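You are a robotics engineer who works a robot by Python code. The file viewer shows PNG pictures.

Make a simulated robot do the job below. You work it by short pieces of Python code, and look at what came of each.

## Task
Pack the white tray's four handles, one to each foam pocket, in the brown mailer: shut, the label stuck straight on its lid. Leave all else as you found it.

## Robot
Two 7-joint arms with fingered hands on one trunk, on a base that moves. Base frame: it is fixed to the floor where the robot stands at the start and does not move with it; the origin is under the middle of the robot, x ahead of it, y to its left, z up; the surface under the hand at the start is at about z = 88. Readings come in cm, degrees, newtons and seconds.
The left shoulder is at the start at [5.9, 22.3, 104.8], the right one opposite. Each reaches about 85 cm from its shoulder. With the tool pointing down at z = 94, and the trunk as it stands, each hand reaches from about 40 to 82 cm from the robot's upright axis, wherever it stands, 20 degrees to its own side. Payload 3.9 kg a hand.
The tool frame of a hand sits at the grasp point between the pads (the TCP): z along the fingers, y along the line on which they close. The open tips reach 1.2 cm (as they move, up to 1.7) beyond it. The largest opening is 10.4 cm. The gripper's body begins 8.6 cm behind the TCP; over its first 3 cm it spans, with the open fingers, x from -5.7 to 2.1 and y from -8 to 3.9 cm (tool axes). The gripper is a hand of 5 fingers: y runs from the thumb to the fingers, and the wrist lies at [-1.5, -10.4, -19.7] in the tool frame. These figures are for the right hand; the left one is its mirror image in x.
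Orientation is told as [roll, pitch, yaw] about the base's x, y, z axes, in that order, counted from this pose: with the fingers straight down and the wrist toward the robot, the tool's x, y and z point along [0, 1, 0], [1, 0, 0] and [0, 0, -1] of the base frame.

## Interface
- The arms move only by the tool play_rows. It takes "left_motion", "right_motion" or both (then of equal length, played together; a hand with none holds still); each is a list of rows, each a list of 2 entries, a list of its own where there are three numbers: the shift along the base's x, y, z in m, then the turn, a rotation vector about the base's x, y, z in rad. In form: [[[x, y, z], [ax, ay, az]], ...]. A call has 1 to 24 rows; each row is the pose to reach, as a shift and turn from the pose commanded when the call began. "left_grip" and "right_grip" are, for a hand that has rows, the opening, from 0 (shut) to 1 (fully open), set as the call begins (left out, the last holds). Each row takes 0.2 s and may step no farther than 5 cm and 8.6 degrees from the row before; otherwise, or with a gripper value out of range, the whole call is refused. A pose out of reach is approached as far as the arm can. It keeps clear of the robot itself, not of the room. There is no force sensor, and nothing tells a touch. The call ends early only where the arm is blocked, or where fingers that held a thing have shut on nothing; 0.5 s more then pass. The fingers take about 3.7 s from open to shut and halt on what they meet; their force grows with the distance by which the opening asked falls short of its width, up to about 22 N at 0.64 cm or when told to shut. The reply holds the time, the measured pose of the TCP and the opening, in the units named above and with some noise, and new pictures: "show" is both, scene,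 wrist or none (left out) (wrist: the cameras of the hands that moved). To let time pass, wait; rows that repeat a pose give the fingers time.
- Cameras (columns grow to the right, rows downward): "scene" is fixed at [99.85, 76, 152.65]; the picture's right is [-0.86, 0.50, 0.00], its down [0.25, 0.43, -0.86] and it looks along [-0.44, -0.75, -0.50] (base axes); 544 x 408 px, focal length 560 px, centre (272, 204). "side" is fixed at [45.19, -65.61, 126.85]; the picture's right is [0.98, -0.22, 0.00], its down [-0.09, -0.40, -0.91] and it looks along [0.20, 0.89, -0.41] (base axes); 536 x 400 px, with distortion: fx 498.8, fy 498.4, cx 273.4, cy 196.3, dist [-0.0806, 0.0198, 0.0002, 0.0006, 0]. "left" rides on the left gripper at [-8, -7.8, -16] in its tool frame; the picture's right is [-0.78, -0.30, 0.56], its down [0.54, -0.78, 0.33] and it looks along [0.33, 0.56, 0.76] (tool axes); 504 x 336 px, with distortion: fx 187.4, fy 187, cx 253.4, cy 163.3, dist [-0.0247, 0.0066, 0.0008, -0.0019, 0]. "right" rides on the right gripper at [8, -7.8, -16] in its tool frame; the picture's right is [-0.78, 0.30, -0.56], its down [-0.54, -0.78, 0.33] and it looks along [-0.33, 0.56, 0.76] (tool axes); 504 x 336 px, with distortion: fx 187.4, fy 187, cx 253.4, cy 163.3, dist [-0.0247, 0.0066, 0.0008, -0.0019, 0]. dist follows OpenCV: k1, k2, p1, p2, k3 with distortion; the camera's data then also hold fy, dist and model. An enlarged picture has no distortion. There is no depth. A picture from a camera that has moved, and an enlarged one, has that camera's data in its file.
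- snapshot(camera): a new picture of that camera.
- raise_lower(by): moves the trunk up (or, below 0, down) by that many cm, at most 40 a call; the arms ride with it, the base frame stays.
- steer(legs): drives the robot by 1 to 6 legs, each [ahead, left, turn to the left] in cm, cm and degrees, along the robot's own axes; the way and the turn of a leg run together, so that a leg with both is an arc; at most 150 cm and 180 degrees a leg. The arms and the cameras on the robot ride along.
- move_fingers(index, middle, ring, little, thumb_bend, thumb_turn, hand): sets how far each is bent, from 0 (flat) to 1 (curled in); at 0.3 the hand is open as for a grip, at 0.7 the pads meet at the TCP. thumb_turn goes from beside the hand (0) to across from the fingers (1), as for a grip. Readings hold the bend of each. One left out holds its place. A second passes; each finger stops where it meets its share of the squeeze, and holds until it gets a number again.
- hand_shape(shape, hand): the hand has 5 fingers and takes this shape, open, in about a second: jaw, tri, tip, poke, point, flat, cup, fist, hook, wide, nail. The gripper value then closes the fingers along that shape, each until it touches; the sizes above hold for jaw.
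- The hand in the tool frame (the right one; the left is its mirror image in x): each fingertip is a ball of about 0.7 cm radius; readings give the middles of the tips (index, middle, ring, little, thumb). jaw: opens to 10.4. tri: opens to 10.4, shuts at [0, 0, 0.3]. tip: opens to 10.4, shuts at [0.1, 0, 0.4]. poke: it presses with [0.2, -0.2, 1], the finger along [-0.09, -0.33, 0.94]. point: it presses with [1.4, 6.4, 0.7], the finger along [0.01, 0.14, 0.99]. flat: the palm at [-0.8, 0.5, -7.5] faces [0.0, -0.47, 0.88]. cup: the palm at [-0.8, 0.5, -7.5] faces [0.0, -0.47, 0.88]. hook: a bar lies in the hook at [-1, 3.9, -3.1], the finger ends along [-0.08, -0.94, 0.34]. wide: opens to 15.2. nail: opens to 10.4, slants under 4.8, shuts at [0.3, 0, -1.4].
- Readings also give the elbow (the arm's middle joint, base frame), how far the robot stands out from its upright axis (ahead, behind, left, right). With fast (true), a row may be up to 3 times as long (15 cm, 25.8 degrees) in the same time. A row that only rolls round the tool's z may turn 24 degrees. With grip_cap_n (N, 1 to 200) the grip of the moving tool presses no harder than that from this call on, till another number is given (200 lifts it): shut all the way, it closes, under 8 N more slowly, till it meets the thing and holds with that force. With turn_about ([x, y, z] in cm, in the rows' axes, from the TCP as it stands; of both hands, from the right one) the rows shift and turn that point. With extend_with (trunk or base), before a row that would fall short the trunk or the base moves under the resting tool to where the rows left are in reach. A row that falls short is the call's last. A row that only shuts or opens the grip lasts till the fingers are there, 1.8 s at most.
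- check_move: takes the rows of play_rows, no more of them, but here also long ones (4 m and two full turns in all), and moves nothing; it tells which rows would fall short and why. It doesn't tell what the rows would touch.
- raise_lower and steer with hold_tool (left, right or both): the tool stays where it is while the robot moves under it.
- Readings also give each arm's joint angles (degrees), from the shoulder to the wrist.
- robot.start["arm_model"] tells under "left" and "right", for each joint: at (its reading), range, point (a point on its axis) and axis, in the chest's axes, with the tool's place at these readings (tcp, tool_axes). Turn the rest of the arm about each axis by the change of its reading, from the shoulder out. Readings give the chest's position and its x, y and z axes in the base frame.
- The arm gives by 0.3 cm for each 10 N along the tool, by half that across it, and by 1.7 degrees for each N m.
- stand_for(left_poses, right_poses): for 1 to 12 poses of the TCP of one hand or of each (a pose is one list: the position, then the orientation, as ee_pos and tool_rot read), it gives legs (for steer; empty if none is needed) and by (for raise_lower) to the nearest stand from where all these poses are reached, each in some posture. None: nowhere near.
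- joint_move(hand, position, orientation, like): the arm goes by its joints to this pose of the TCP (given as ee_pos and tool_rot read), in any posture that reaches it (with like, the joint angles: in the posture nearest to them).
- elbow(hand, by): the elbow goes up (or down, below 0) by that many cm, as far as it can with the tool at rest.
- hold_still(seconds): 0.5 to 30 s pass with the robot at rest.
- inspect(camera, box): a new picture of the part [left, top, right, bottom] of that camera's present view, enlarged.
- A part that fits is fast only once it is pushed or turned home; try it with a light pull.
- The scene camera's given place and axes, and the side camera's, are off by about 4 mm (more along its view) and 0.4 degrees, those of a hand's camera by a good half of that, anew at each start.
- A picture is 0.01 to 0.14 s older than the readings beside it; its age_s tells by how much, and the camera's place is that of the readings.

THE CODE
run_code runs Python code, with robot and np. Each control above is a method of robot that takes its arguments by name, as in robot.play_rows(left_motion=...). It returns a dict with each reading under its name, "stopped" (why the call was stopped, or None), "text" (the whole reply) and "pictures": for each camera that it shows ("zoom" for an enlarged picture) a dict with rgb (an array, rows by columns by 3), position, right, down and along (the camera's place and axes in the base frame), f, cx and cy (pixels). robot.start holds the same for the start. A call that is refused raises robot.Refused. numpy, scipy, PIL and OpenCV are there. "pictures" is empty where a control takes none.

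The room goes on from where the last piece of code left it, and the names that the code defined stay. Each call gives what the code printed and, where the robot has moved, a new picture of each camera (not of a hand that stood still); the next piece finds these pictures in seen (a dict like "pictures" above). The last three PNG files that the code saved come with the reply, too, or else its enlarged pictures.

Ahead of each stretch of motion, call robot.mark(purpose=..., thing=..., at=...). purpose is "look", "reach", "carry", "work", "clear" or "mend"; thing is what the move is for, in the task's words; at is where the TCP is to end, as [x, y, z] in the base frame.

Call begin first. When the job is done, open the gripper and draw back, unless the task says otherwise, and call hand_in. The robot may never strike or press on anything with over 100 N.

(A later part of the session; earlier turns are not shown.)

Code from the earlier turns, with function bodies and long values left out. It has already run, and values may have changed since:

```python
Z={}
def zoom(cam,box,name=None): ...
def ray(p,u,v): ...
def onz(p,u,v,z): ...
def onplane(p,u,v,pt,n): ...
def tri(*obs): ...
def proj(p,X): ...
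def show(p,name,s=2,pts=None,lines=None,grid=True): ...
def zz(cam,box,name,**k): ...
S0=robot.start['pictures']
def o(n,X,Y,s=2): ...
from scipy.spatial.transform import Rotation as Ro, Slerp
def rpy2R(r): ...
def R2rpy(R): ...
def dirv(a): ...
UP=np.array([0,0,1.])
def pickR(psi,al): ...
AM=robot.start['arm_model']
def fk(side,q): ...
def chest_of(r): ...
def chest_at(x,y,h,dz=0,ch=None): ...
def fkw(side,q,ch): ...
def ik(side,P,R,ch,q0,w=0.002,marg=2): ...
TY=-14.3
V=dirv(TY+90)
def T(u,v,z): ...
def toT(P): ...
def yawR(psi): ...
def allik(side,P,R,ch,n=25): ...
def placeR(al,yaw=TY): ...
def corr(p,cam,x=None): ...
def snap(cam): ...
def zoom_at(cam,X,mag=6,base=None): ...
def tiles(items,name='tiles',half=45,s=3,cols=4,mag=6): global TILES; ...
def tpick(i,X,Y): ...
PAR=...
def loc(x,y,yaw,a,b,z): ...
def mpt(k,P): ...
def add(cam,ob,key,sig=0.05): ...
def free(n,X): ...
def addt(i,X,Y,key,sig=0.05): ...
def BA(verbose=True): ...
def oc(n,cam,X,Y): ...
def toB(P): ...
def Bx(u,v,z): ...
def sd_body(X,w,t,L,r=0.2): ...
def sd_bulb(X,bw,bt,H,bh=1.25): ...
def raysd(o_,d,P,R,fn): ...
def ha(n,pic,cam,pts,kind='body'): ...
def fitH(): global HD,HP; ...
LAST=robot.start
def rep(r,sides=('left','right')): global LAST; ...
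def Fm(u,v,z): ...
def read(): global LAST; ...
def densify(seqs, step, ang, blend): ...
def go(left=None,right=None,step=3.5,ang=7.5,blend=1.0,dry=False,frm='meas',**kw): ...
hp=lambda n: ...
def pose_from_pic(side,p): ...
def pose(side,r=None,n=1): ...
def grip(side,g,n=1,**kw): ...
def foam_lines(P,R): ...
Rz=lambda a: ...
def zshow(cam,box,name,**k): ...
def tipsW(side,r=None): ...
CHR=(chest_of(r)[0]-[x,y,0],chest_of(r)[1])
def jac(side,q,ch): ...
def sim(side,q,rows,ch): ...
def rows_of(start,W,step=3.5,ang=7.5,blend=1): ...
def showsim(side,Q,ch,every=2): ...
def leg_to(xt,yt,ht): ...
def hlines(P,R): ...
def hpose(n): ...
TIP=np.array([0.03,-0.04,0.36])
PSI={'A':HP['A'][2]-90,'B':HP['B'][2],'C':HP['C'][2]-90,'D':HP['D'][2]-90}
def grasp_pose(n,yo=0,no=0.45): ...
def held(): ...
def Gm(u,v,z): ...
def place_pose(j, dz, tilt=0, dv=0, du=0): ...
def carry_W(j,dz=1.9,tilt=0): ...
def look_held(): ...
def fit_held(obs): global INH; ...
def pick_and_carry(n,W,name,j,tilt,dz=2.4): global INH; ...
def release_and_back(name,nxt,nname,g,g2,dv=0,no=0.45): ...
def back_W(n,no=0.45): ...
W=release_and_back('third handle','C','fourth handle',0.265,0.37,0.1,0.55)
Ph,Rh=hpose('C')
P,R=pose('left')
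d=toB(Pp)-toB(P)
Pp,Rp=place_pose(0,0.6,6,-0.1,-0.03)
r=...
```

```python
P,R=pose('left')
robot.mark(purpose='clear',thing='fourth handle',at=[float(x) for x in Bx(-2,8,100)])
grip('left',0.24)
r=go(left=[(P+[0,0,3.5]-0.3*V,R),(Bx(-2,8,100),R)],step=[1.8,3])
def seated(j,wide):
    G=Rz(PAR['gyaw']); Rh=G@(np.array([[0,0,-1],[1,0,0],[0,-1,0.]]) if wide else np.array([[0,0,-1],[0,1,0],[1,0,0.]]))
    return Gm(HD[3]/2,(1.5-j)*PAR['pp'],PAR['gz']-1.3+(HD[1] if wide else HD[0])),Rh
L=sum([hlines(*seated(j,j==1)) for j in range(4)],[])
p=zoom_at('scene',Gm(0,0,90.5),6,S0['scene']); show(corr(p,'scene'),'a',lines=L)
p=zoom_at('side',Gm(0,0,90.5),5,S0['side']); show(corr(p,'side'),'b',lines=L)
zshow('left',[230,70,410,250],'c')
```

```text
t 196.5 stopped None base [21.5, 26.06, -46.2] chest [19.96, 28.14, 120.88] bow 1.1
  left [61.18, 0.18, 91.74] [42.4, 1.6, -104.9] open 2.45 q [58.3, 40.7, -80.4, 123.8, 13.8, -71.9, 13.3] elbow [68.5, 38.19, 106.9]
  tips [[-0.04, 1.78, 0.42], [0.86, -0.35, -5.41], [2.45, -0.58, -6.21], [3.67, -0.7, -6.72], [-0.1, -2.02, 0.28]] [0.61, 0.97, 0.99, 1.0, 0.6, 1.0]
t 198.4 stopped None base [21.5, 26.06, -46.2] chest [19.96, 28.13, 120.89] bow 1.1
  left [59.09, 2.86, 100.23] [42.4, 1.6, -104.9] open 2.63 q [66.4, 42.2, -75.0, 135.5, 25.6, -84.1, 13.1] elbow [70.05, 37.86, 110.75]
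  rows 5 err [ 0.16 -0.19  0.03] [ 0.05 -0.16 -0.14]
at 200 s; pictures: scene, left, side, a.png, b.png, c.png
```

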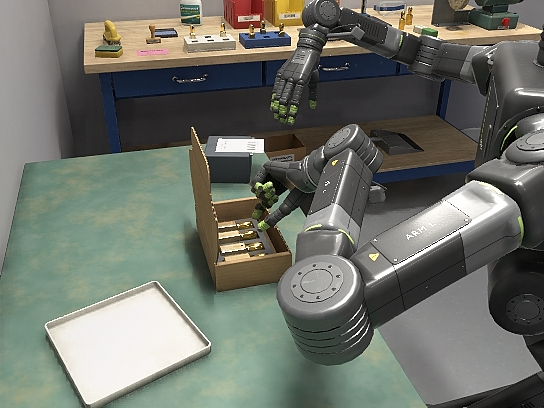

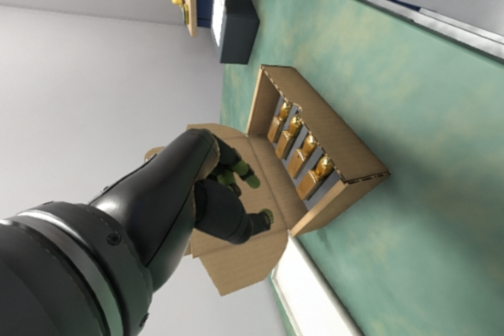

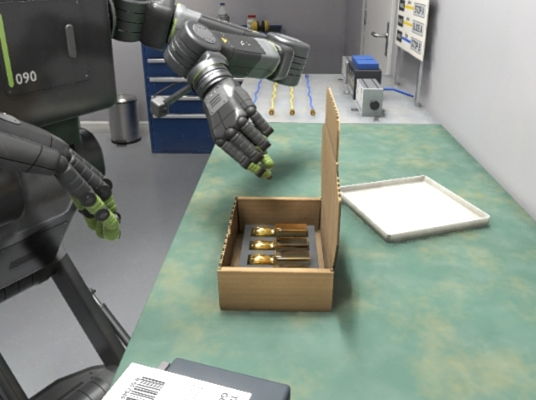

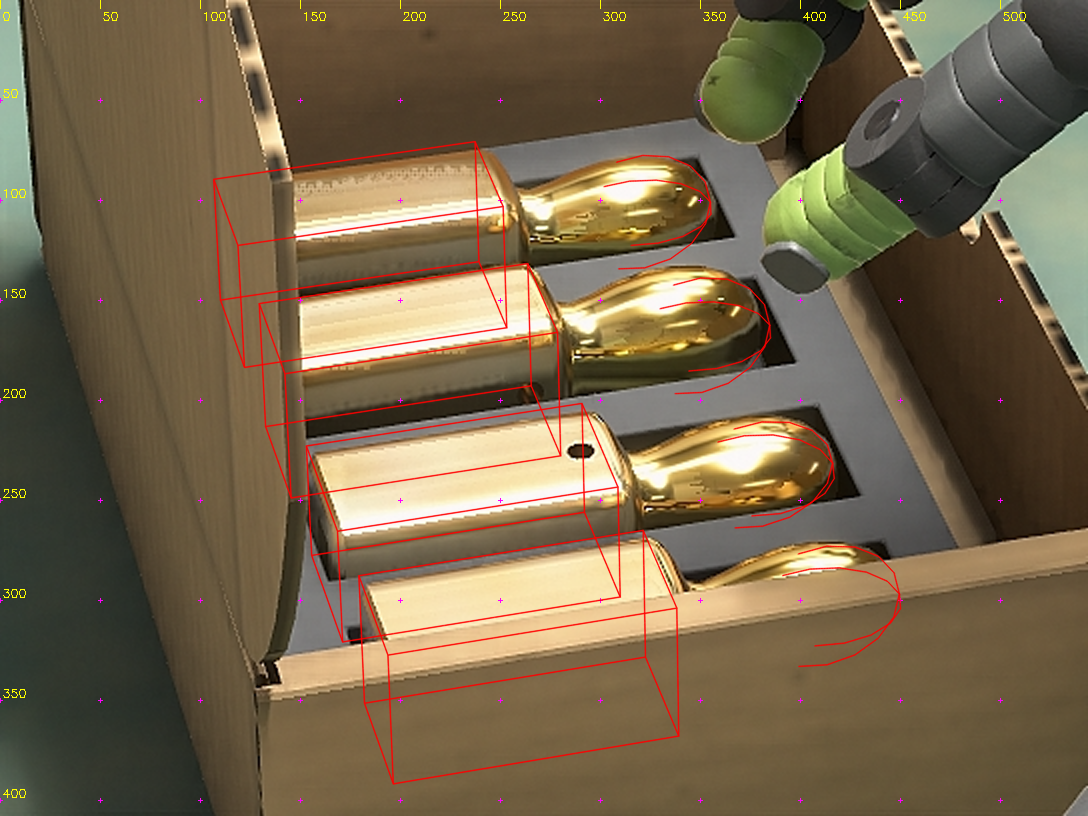

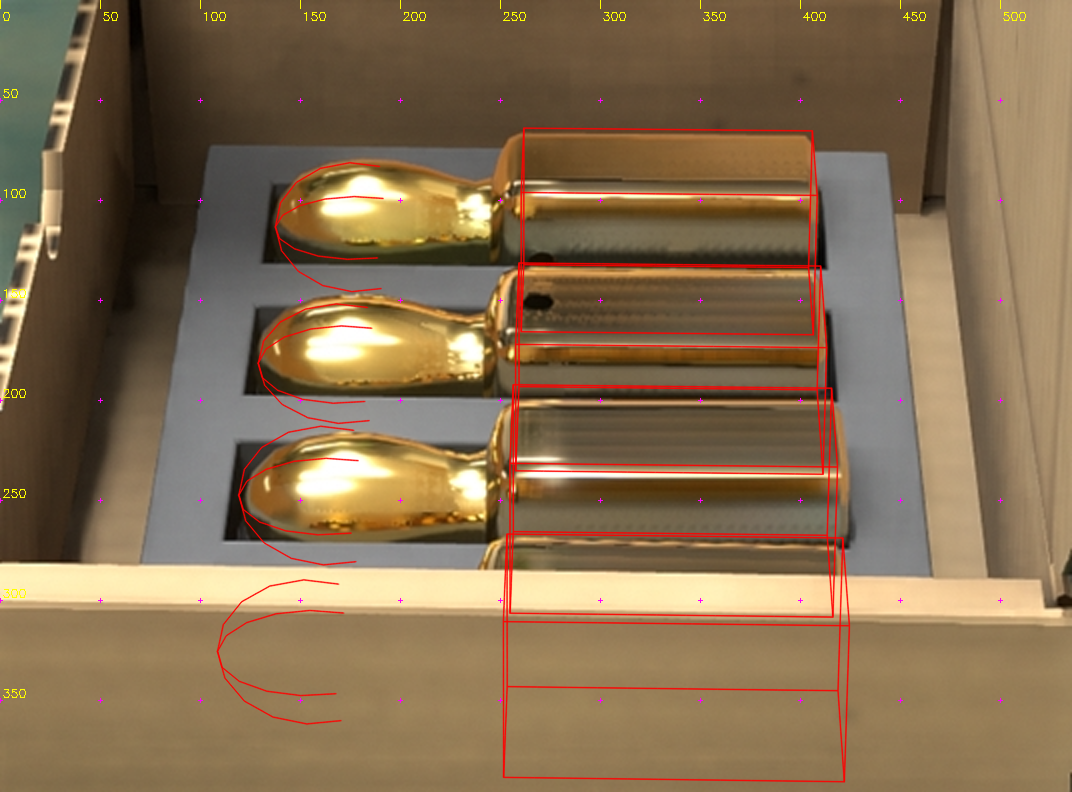

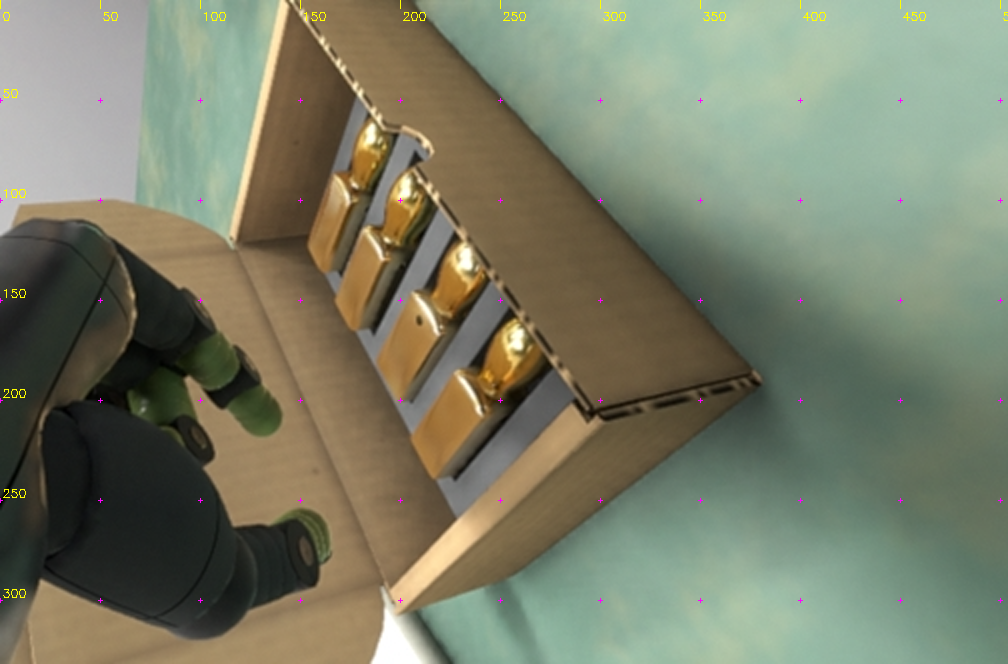

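```python
nb=dirv(PAR['byaw']); vb=dirv(PAR['byaw']+90)
print('left flap outline')
for P in [(829,347),(800,358),(765,363),(720,360),(680,347),(620,318),(570,283),(481,67)]: print(toB(onplane(*oc('l_h','left',*P),Bx(6.72,0,0),nb)))
print('crease',[toB(onplane(*oc('l_h','left',*P),Bx(6.72,0,0),nb)) for P in [(824,300),(768,0)]])
print('hinge',toB(tri(oc('s_box','scene',316,577),oc('l_h','left',802,370))[0]))
HU,HZ,LL,LT,CV=6.86,94.1,13.35,5.3,9.75
def lidpt(th,s,m,v):
    t=np.radians(th); return Bx(HU-s*np.cos(t)-m*np.sin(t),v,HZ+s*np.sin(t)-m*np.cos(t))
def flappt(th,ph,sg,s,w,out=0):
    f=np.radians(ph); return lidpt(th,s,w*np.sin(f)-out*np.cos(f),sg*(CV+w*np.cos(f)+out*np.sin(f)))
def tuckpt(th,ps,w,v,out=0):
    f=np.radians(ps); return lidpt(th,LL+w*np.cos(f)+out*np.sin(f),w*np.sin(f)-out*np.cos(f),v)
FO_=[(0.2,0),(0.7,1.2),(1.6,2.35),(3,3.35),(5.8,4.72),(10.95,4.72),(12.7,0)]
def lid_lines(th,pl,pr,ps):
    L=[[lidpt(th,s,0,v) for s,v in ((0,CV),(LL,CV),(LL,-CV),(0,-CV),(0,CV))]]
    L+=[[flappt(th,p,sg,s,w) for s,w in FO_] for p,sg in ((pl,1),(pr,-1))]
    h=[(0,9.25),(3,9.25),(4.6,8.6),(LT,7)]
    L+=[[tuckpt(th,ps,w,v) for w,v in h+[(w,-v) for w,v in h[::-1]]]]
    L+=[[Bx(a*PAR['ba'],b_*PAR['bb'],PAR['bzt']) for a,b_ in ((1,1),(-1,1),(-1,-1),(1,-1))]]
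    return L
zshow('side',[200,75,400,320],'a',lines=lid_lines(90,0,0,0))
zshow('scene',[160,115,310,295],'b',lines=lid_lines(90,0,0,0))
show(corr(Z['r_lid'],'right'),'c',lines=lid_lines(90,0,0,0))
```

```text
left flap outline
[ 6.72  9.79 94.22]
[ 6.72 10.46 94.37]
[ 6.72 11.23 94.81]
[ 6.72 12.16 95.63]
[ 6.72 12.9  96.63]
[ 6.72 13.88 98.31]
[ 6.72 14.56 99.88]
[  6.72  14.45 105.05]
crease [array([ 6.72,  9.66, 95.61]), array([  6.72,   9.45, 102.68])]
hinge [ 6.85 10.45 93.92]
at 203 s; pictures: a.png, b.png, c.png
```

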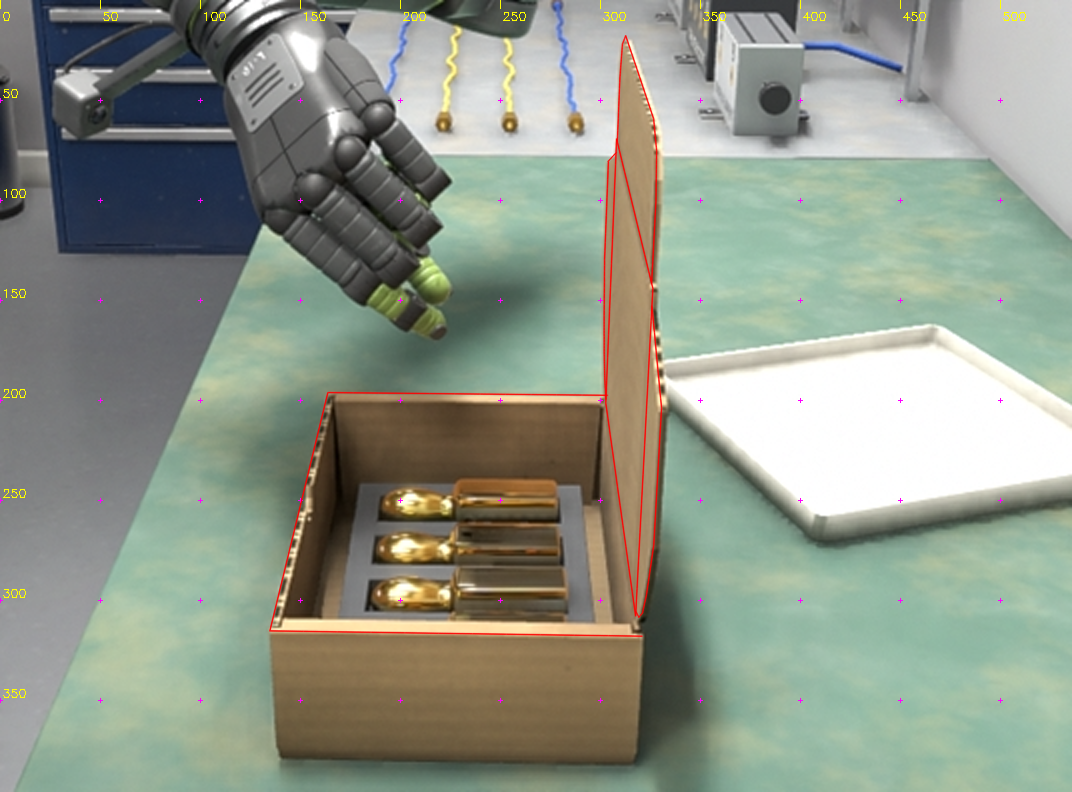

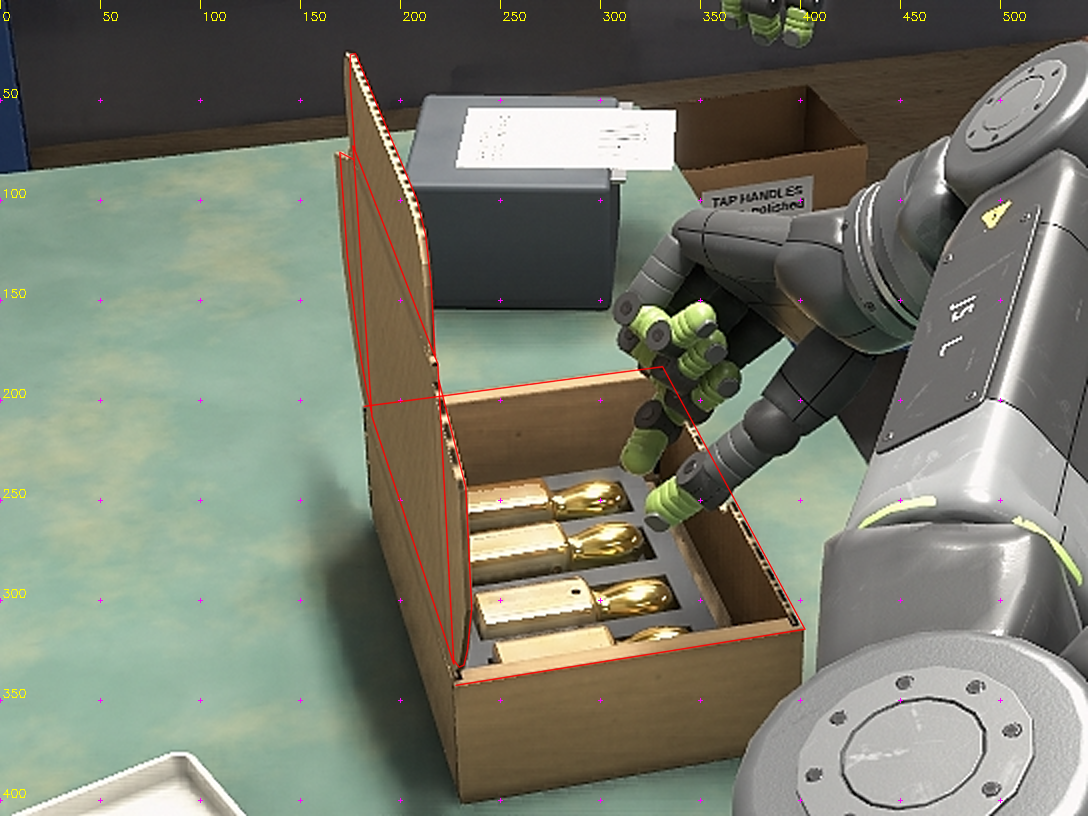

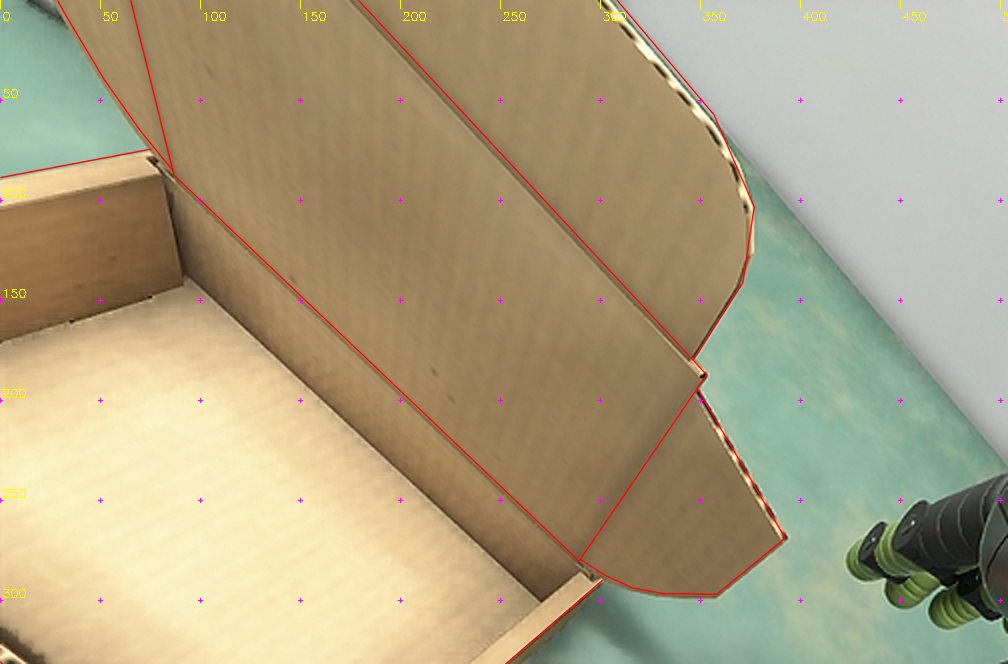

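```python
CV=9.65; FO_=[(0.15,0),(0.3,0.8),(0.7,1.6),(1.55,2.5),(2.55,3.25),(4.2,4.2),(5.8,4.85),(10.95,4.85),(12.75,0)]
BY=PAR['byaw']
def RL(al,yaw=0): return pickR(BY+yaw,al)
def RR(al,yaw=0): return pickR(BY+yaw,-al)
def Rv(a): return Ro.from_rotvec(-np.radians(a)*vb).as_matrix()   # folds toward the robot
def labR(yaw,tilt=0):
    z=dirv(yaw); R=np.stack([np.cross(UP,z),UP,z],1); return Ro.from_rotvec(np.radians(tilt)*R[:,0]).as_matrix()@R
def Lb(a,b_,z): return loc(PAR['lx'],PAR['ly'],PAR['lyaw'],a,b_,z)
def simW(side,q,W,ch,pr=True):
    lo,hi=np.array(AM[side]['range']).T
    for nm,Ws in W:
        p,R,_=fkw(side,q,ch); Q=sim(side,q,rows_of((p,R),Ws),ch); q=Q[-1]; pts=fkw(side,q,ch)[2]
        M=np.minimum(Q-lo,hi-Q).min(0)
        if pr: print('  %-8s'%nm,q.round(0),'marg j%d %.0f'%(M.argmin()+1,M.min()),'|q6|min %.0f'%np.abs(Q[:,5]).min(),'elb',toT(pts[3]).round(0),'wr',toT(pts[5]).round(0))
    return q
for st in [(8,12,-10),(6,9,0),(3,6,0)]:
    b=T(st[0],st[1],0); ch=chest_at(b[0],b[1],TY+st[2],0,CHR); print('stand',st)
    for at in (0,30):
        print(' left, tuck alpha',at)
        W=[('tuck0',[(tuckpt(90,0,4,6),RL(at))]),('tuck75',[(tuckpt(90,a,4,6),Rv(a)@RL(at)) for a in (25,50,75)]),('flap0',[(Bx(-2,20,106),Rv(40)@RL(40)),(Bx(5.1,13,98.6),RL(50))]),('pull',[(Bx(-4.7,10.4,96.3),RL(50))])]
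        simW('left',LAST['left_joint angles'],W,ch)
    print(' right')
    W=[('flap0',[(Bx(5.1,-13,98.6),RR(50))]),('pull',[(Bx(-4.7,-10.4,96.3),RR(50))]),('push',[(Bx(-8,0,97),labR(BY,30))]),('lab',[(Lb(-9,0,95.5),labR(PAR['lyaw'],5)),(Lb(-4.8,0,95.5),labR(PAR['lyaw'],5))]),('put',[(Bx(-5,0,97),labR(BY,15))])]
    simW('right',LAST['right_joint angles'],W,ch)
```

```text
stand (8, 12, -10)
 left, tuck alpha 0
  tuck0    [  77.   24.  -50.   94.   40. -107.   55.] marg j6 8 |q6|min 85 elb [ 45.  40. 114.] wr [ 55.  17. 131.]
  tuck75   [ 56.  36. -85. 118. -55. -92.  90.] marg j6 9 |q6|min 92 elb [ 39.  47. 105.] wr [ 40.  17. 104.]
  flap0    [  92.   65. -111.  105.   60.  -13.   90.] marg j4 8 |q6|min 13 elb [ 34.  60. 120.] wr [ 53.  39. 110.]
  pull     [ 69.  71. -93. 125.  24. -25. 118.] marg j4 19 |q6|min 15 elb [ 30.  62. 116.] wr [ 43.  36. 108.]
 left, tuck alpha 30
  tuck0    [ 66.  36. -40. 102.  54. -84.  66.] marg j4 10 |q6|min 83 elb [ 41.  48. 111.] wr [ 55.  27. 128.]
  tuck75   [ 13.  30. -28. 119. -65. -22.  98.] marg j4 17 |q6|min 22 elb [24. 48. 93.] wr [ 43.  27. 103.]
  flap0    [ 54.  64. -63. 105.  69. -29.  69.] marg j4 12 |q6|min 20 elb [ 31.  60. 112.] wr [ 53.  39. 110.]
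  pull     [ 38.  68. -57. 125.  38. -31.  97.] marg j4 19 |q6|min 29 elb [ 27.  62. 111.] wr [ 43.  36. 108.]
 right
  flap0    [ 57.  36. -55.  84.  85. -43.  36.] marg j6 32 |q6|min 43 elb [ 26. -32. 106.] wr [ 53. -20. 110.]
  pull     [ 47.  46. -57. 107.  69. -38.  56.] marg j4 37 |q6|min 38 elb [ 19. -35. 105.] wr [ 43. -17. 108.]
  push     [ 22.  16. -71. 116. -65. -67.  75.] marg j4 18 |q6|min 38 elb [ 16. -19.  91.] wr [28.  8. 98.]
  lab      [ 13.  55. -63. 108. -95. -82. 127.] marg j4 23 |q6|min 67 elb [  6. -36. 101.] wr [ 26. -19.  87.]
  put      [ 24.  15. -72. 102. -86. -63.  96.] marg j4 33 |q6|min 63 elb [ 17. -19.  91.] wr [32.  8. 92.]
stand (6, 9, 0)
 left, tuck alpha 0
  tuck0    [ 80.  14. -52.  81.  40. -98.  47.] marg j4 10 |q6|min 85 elb [ 39.  38. 116.] wr [ 55.  17. 131.]
  tuck75   [ 52.  30. -78. 110. -56. -76.  92.] marg j6 18 |q6|min 76 elb [ 31.  46. 103.] wr [ 40.  17. 104.]
  flap0    [ 108.   43. -136.   90.   38.    7.  126.] marg j3 11 |q6|min 3 elb [ 32.  53. 127.] wr [ 53.  39. 110.]
  pull     [  92.   57. -116.  113.   28.  -13.  121.] marg j3 14 |q6|min 3 elb [ 27.  58. 120.] wr [ 43.  36. 108.]
 left, tuck alpha 30
  tuck0    [ 70.  25. -43.  88.  55. -79.  55.] marg j4 10 |q6|min 79 elb [ 36.  44. 111.] wr [ 55.  27. 128.]
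  tuck75   [ 18.  16. -23. 108. -34.  -4.  64.] marg j4 28 |q6|min 4 elb [18. 40. 91.] wr [ 43.  27. 103.]
  flap0    [ 75.  51. -86.  90.  94. -23.  47.] marg j4 25 |q6|min 8 elb [ 29.  56. 115.] wr [ 53.  39. 110.]
  pull     [ 67.  60. -84. 113.  54. -23.  85.] marg j4 31 |q6|min 20 elb [ 24.  59. 113.] wr [ 43.  36. 108.]
 right
  flap0    [ 54.  45. -54.  90.  79. -39.  46.] marg j6 32 |q6|min 39 elb [ 27. -35. 107.] wr [ 53. -20. 110.]
  pull     [ 43.  54. -54. 113.  59. -36.  69.] marg j4 31 |q6|min 36 elb [ 22. -39. 106.] wr [ 43. -17. 108.]
  push     [ 26.  17. -73. 115. -64. -78.  77.] marg j4 16 |q6|min 38 elb [ 22. -21.  92.] wr [28.  8. 98.]
  lab      [ 13.  59. -70. 111. -90. -95. 122.] marg j6 18 |q6|min 78 elb [ 12. -40. 103.] wr [ 26. -19.  87.]
  put      [ 28.  17. -75. 101. -82. -75.  94.] marg j6 22 |q6|min 75 elb [ 23. -21.  93.] wr [32.  8. 92.]
stand (3, 6, 0)
 left, tuck alpha 0
  tuck0    [ 81.  16. -53.  74.  42. -93.  41.] marg j4 11 |q6|min 85 elb [ 36.  36. 117.] wr [ 55.  17. 131.]
  tuck75   [ 48.  32. -69. 107. -57. -66.  94.] marg j6 23 |q6|min 66 elb [ 26.  44. 102.] wr [ 40.  17. 104.]
  flap0    [ 106.   42. -136.   80.   21.   14.  143.] marg j3 11 |q6|min 0 elb [ 29.  49. 126.] wr [ 53.  39. 110.]
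  pull     [ 101.   55. -128.  105.   17.   -3.  136.] marg j3 12 |q6|min 0 elb [ 24.  54. 123.] wr [ 43.  36. 108.]
 left, tuck alpha 30
  tuck0    [ 72.  26. -44.  80.  59. -76.  49.] marg j4 10 |q6|min 76 elb [ 33.  42. 113.] wr [ 55.  27. 128.]
  tuck75   [ 21.  19. -21. 103. -19.  -0.  53.] marg j4 34 |q6|min 0 elb [17. 38. 92.] wr [ 43.  27. 103.]
  flap0    [ 114.   32. -156.   80.   63.   23.  113.] marg j3 -9 |q6|min 0 elb [ 31.  45. 130.] wr [ 53.  39. 110.]
  pull     [  92.   58. -115.  105.   64.   -8.   84.] marg j3 -6 |q6|min 1 elb [ 23.  55. 120.] wr [ 43.  36. 108.]
 right
  flap0    [ 57.  38. -55.  83.  77. -40.  46.] marg j6 32 |q6|min 40 elb [ 27. -35. 107.] wr [ 53. -20. 110.]
  pull     [ 46.  46. -55. 106.  57. -39.  69.] marg j4 38 |q6|min 38 elb [ 22. -39. 105.] wr [ 43. -17. 108.]
  push     [ 33.  13. -75. 107. -61. -79.  80.] marg j4 24 |q6|min 40 elb [ 22. -21.  94.] wr [28.  8. 98.]
  lab      [ 21.  54. -74. 108. -87. -94. 118.] marg j6 19 |q6|min 80 elb [ 12. -41. 101.] wr [ 26. -19.  87.]
  put      [ 35.  12. -78.  93. -78. -76.  96.] marg j6 22 |q6|min 76 elb [ 23. -21.  94.] wr [32.  8. 92.]
at 203 s; pictures: none, as the robot has not moved
```

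```python
b=T(7,11,0); L=leg_to(b[0],b[1],TY-5); print(L)
TW,TV=3.9,4
def tuck_pose(ps,rot=None,th=90):
    R=Rv(ps if rot is None else rot)@RL(0); return tuckpt(th,ps,TW,TV)-R@TIP,R
robot.mark(purpose='reach',thing="mailer's tuck flap",at=[float(x) for x in tuck_pose(0)[0]])
r=rep(robot.steer(legs=[L]))
P,R=pose('left'); P1,R1=tuck_pose(0)
Rm=Slerp([0,1],Ro.from_matrix([R,R1]))([0.5,0.9]).as_matrix()
W=[(Bx(-4,6.5,110),Rm[0]),(Bx(2,4.5,116.5),Rm[1]),(P1+[0,0,4.2],R1),(P1,R1)]
c=go(left=W,dry=True)
if 'every row' in c['text']:
    r=go(left=W,step=[3.5,3.5,2.5,1.5],left_grip=0.3)
    zshow('side',[260,40,400,180],'a',lines=lid_lines(90,0,0,0),pts=tipsW('left'))
```

```text
[-0.8332208594012085, -21.09166694804512, 26.900000000000002]
t 205.2 stopped None base [9.67, 9.64, -19.5] chest [7.28, 9.83, 120.96] bow 1.1
  left [53.75, 5.29, 100.22] [42.3, 1.6, -77.8] open 2.63 q [66.4, 42.1, -75.0, 135.5, 25.6, -84.2, 13.1] elbow [47.17, 41.51, 110.73]
  right [42.99, -31.5, 105.94] [-0.2, -0.1, 56.0] open 9.58 q [66.1, 60.0, -46.6, 96.0, 104.9, -84.9, -42.2] elbow [10.3, -43.77, 114.65]
13 rows: every row is in reach
left fingertips at the last pose, as now bent (base frame): [[68.4, -3.5, 111.4], [66.4, -2.1, 116.6], [66.5, -0.4, 117.4], [66.6, 0.8, 118.0], [64.6, -2.5, 111.5]]
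t 209.6 stopped None base [9.67, 9.64, -19.5] chest [7.47, 9.86, 120.94] bow 1.1
  left [66.62, -2.99, 111.84] [-0.1, 0.3, -14.0] open 3.1 q [87.5, 20.2, -64.8, 85.4, 50.2, -96.7, 59.3] elbow [51.16, 28.68, 119.57]
  rows 15 err [-0.05  0.04  0.19] [-0.12  0.16  0.15]
at 210 s; pictures: scene, right, left, side, a.png
```

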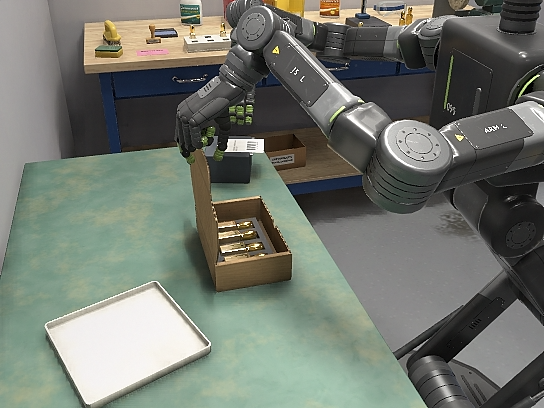

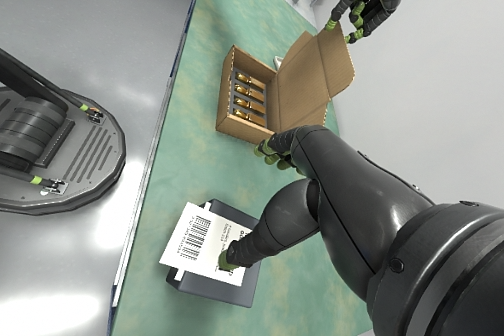

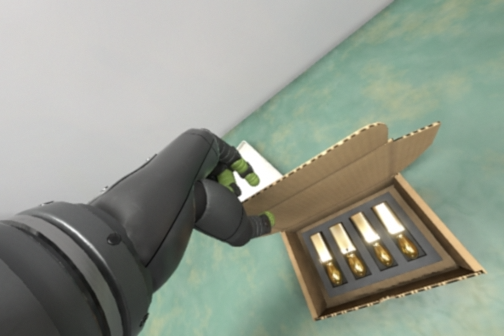

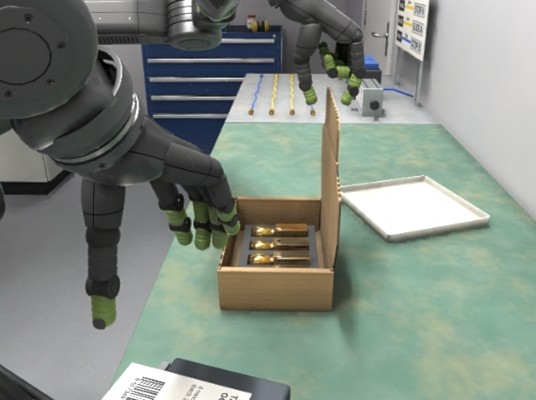

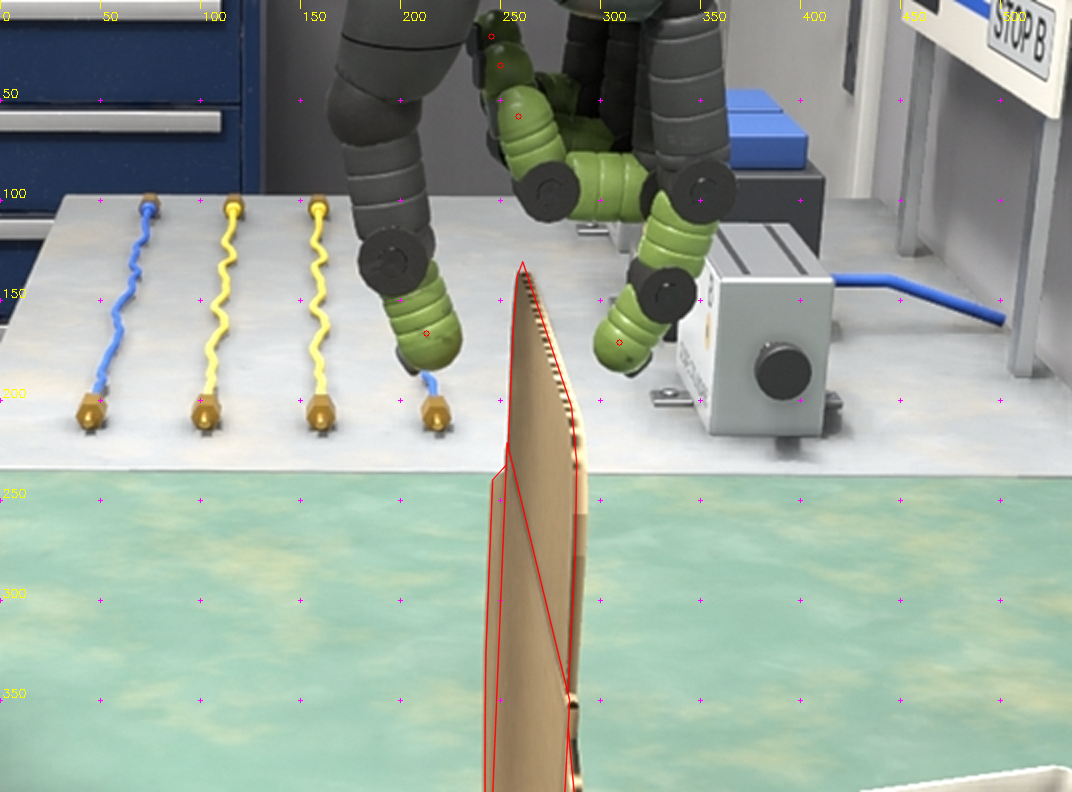

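```python
robot.mark(purpose='work',thing="mailer's tuck flap",at=[float(x) for x in tuck_pose(90)[0]])
r=grip('left',0.0,grip_cap_n=15)
PT0,RT0=pose('left'); CR=lidpt(90,LL,0,TV)
def tuck_arc(a,lag=0): 
    R=Rv(a)@RT0; X=CR+Rv(a-lag)@(PT0+RT0@TIP-CR); return X-R@TIP,R
r=go(left=[tuck_arc(a) for a in range(5,46,5)],ang=6,blend=0.2); print(r['left_fingertips'])
zshow('side',[240,60,400,220],'a',lines=lid_lines(90,0,0,45),pts=tipsW('left'))
```

```text
t 212.6 stopped None base [9.67, 9.65, -19.5] chest [7.42, 9.99, 120.91] bow 1.1
  left [66.75, -2.75, 111.84] [-0.1, 0.4, -13.9] open 0.18 q [87.5, 20.3, -64.8, 85.4, 50.2, -96.8, 59.4] elbow [51.2, 28.73, 119.81]
  tips [[-0.44, 0.62, 0.4], [0.95, -0.35, -5.31], [2.48, -0.7, -6.06], [3.56, -0.78, -6.6], [-0.11, -0.67, 0.22]] [0.7, 0.96, 0.98, 0.99, 0.71, 1.0]
t 215.3 stopped None base [9.67, 9.65, -19.5] chest [7.09, 10.1, 121.02] bow 1.0
  left [63.51, -2.04, 111.07] [-0.9, -45.1, -13.6] open 0.21 q [78.4, 29.6, -82.9, 119.0, -1.6, -94.0, 85.2] elbow [50.18, 33.98, 114.68]
  rows 9 err [-0.19  0.    0.53] [-0.44 -0.15 -0.1 ]
[[-0.25, 0.93, 0.45], [0.87, -0.36, -5.83], [2.51, -0.45, -6.51], [3.65, -0.56, -6.98], [0.01, -0.3, 0.01]]
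at 216 s; pictures: scene, left, side, a.png
```

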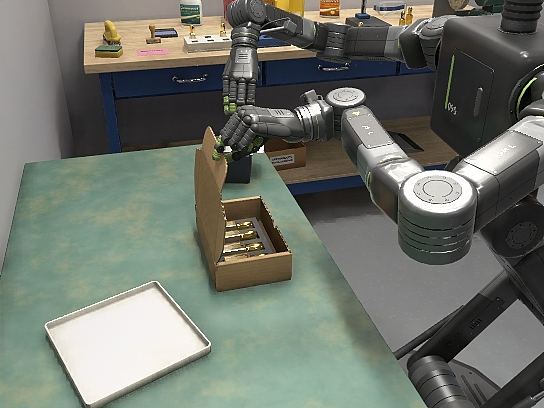

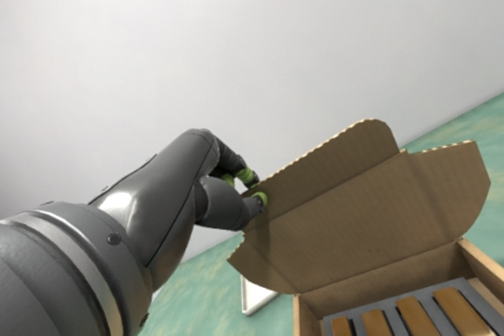

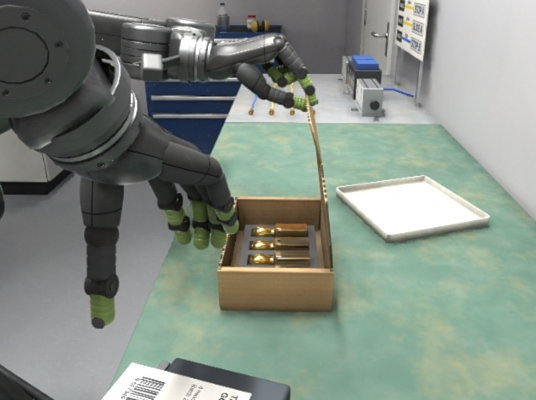

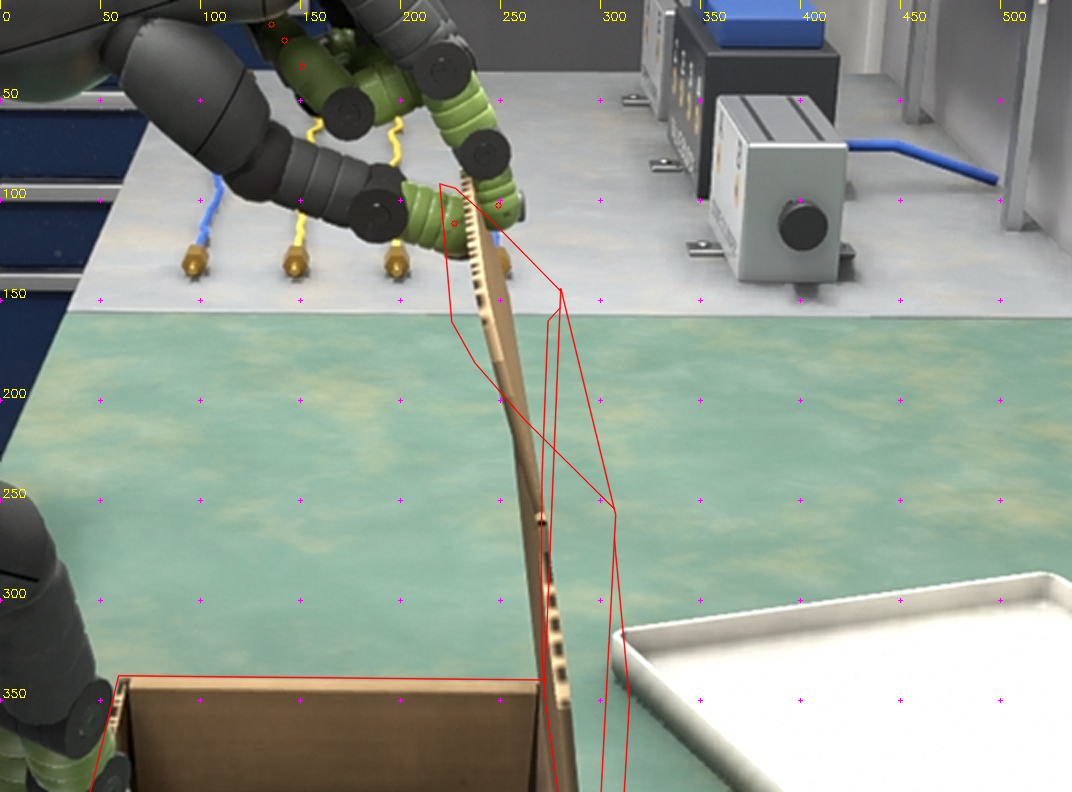

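```python
pa=Z['a']
print('lid corner',toB(onplane(*oc('a','side',541,519),Bx(0,-9.75,0),vb)))
print('tuck side',[toB(onplane(*oc('a','side',*P),Bx(0,v,0),vb)) for P,v in (((497,360),-9.0),((515,430),-9.25),((467,178),7),((482,300),-7))])
print('flap tip',toB(onplane(*oc('a','side',565,707),Bx(0,-14.5,0),vb)))
print(toB(tipsW('left')))
zshow('side',[265,65,355,185],'a',lines=lid_lines(83,0,0,12),pts=tipsW('left'))
zshow('right',[200,0,410,150],'b',lines=lid_lines(83,0,0,12))
zshow('scene',[170,105,310,295],'c',lines=lid_lines(83,0,0,12))
```

```text
lid corner [  5.17  -9.75 107.36]
tuck side [array([  4.1 ,  -9.  , 110.88]), array([  4.54,  -9.25, 109.32]), array([  3.89,   7.  , 111.36]), array([  3.81,  -7.  , 111.71])]
flap tip [  5.5  -14.5  104.86]
[[  4.62   3.86 111.37]
 [ -0.75   5.02 114.87]
 [ -1.29   6.67 115.27]
 [ -1.7    7.81 115.51]
 [  3.44   4.11 110.8 ]]
at 219 s; pictures: a.png, b.png, c.png
```

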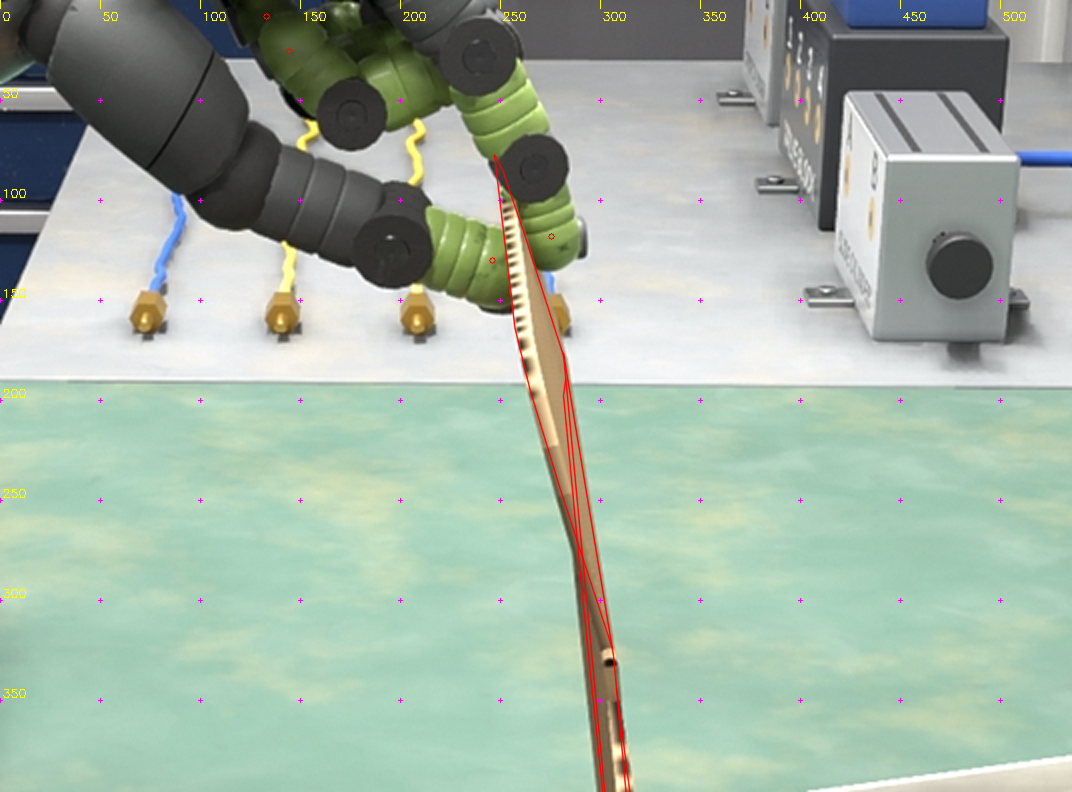

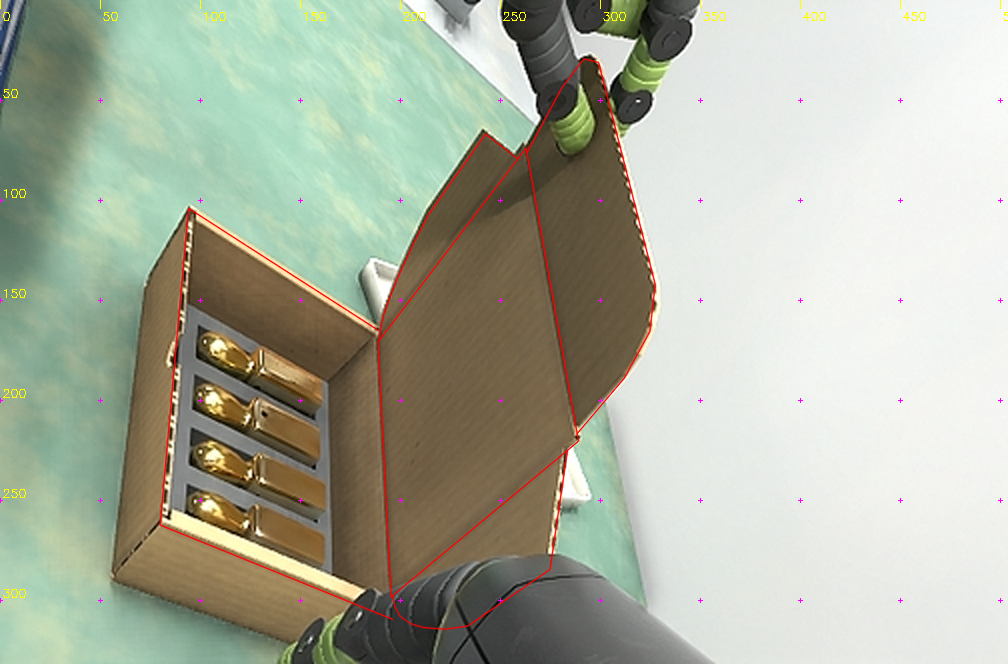

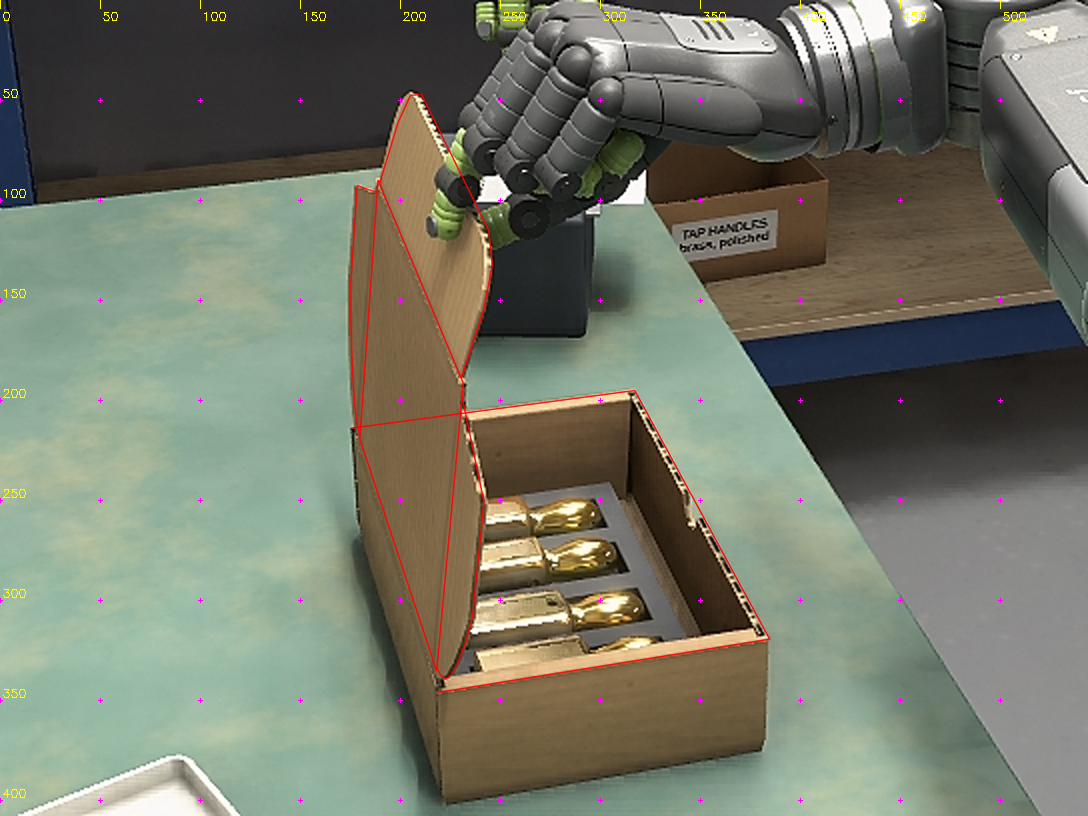

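```python
W=[tuck_arc(55,12),tuck_arc(65,22),tuck_arc(72,27)]
c=go(left=W,dry=True,frm='cmd'); print(toB(c['left fingertips at the last pose, as now bent (base frame)']),toB(W[-1][0]+np.array(LAST['left_fingertips'])@W[-1][1].T))
```

```text
5 rows: every row is in reach
left fingertips at the last pose, as now bent (base frame): [[64.1, -2.5, 111.0], [58.2, 0.1, 111.9], [58.0, 1.8, 111.9], [57.8, 3.1, 112.0], [63.6, -2.2, 109.9]]
[[  4.32   3.87 111.  ]
 [ -2.04   4.94 111.9 ]
 [ -2.65   6.54 111.9 ]
 [ -3.16   7.75 112.  ]
 [  3.76   4.04 109.9 ]] [[  4.46   3.94 111.06]
 [ -1.91   5.07 111.78]
 [ -2.58   6.71 111.9 ]
 [ -3.06   7.85 111.93]
 [  3.66   4.19 110.03]]
at 222 s; pictures: scene, side
```

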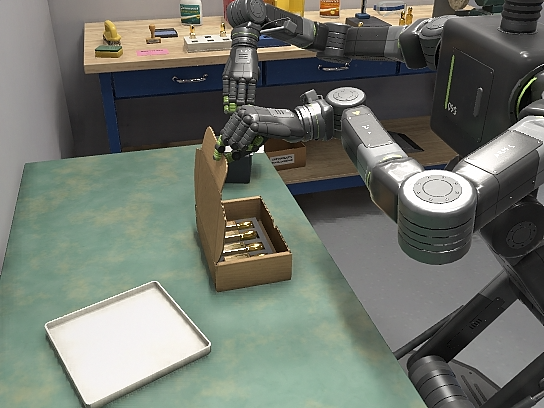

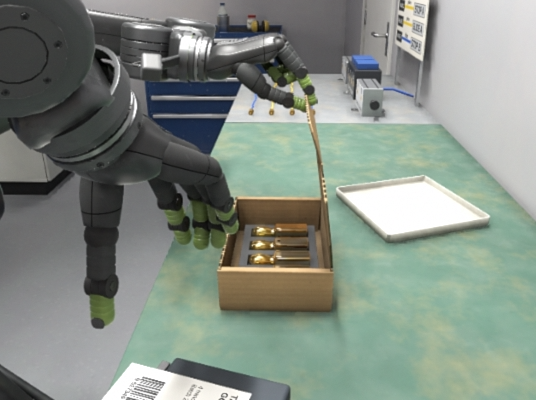

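```python
r=go(left=W,frm='cmd',ang=6,blend=0.2,grip_cap_n=200,left_grip=0.0); print(r['left_fingertips'])
zshow('side',[255,65,355,185],'a',lines=lid_lines(90,0,0,45),pts=tipsW('left'))
```

```text
t 225.2 stopped None base [9.67, 9.64, -19.5] chest [7.34, 10.0, 121.0] bow 1.1
  left [63.28, -2.14, 110.55] [-0.8, -71.3, -13.8] open 0.16 q [72.8, 29.0, -97.0, 114.8, -39.1, -95.2, 96.3] elbow [49.65, 33.73, 111.41]
  rows 6 err [-0.32  0.01  0.11] [ 0.19  0.45 -0.14]
[[-0.11, 0.79, 0.46], [0.93, -0.21, -5.82], [2.51, -0.45, -6.51], [3.65, -0.56, -6.98], [0.0, -0.5, 0.23]]
at 226 s; pictures: scene, left, side, a.png
```

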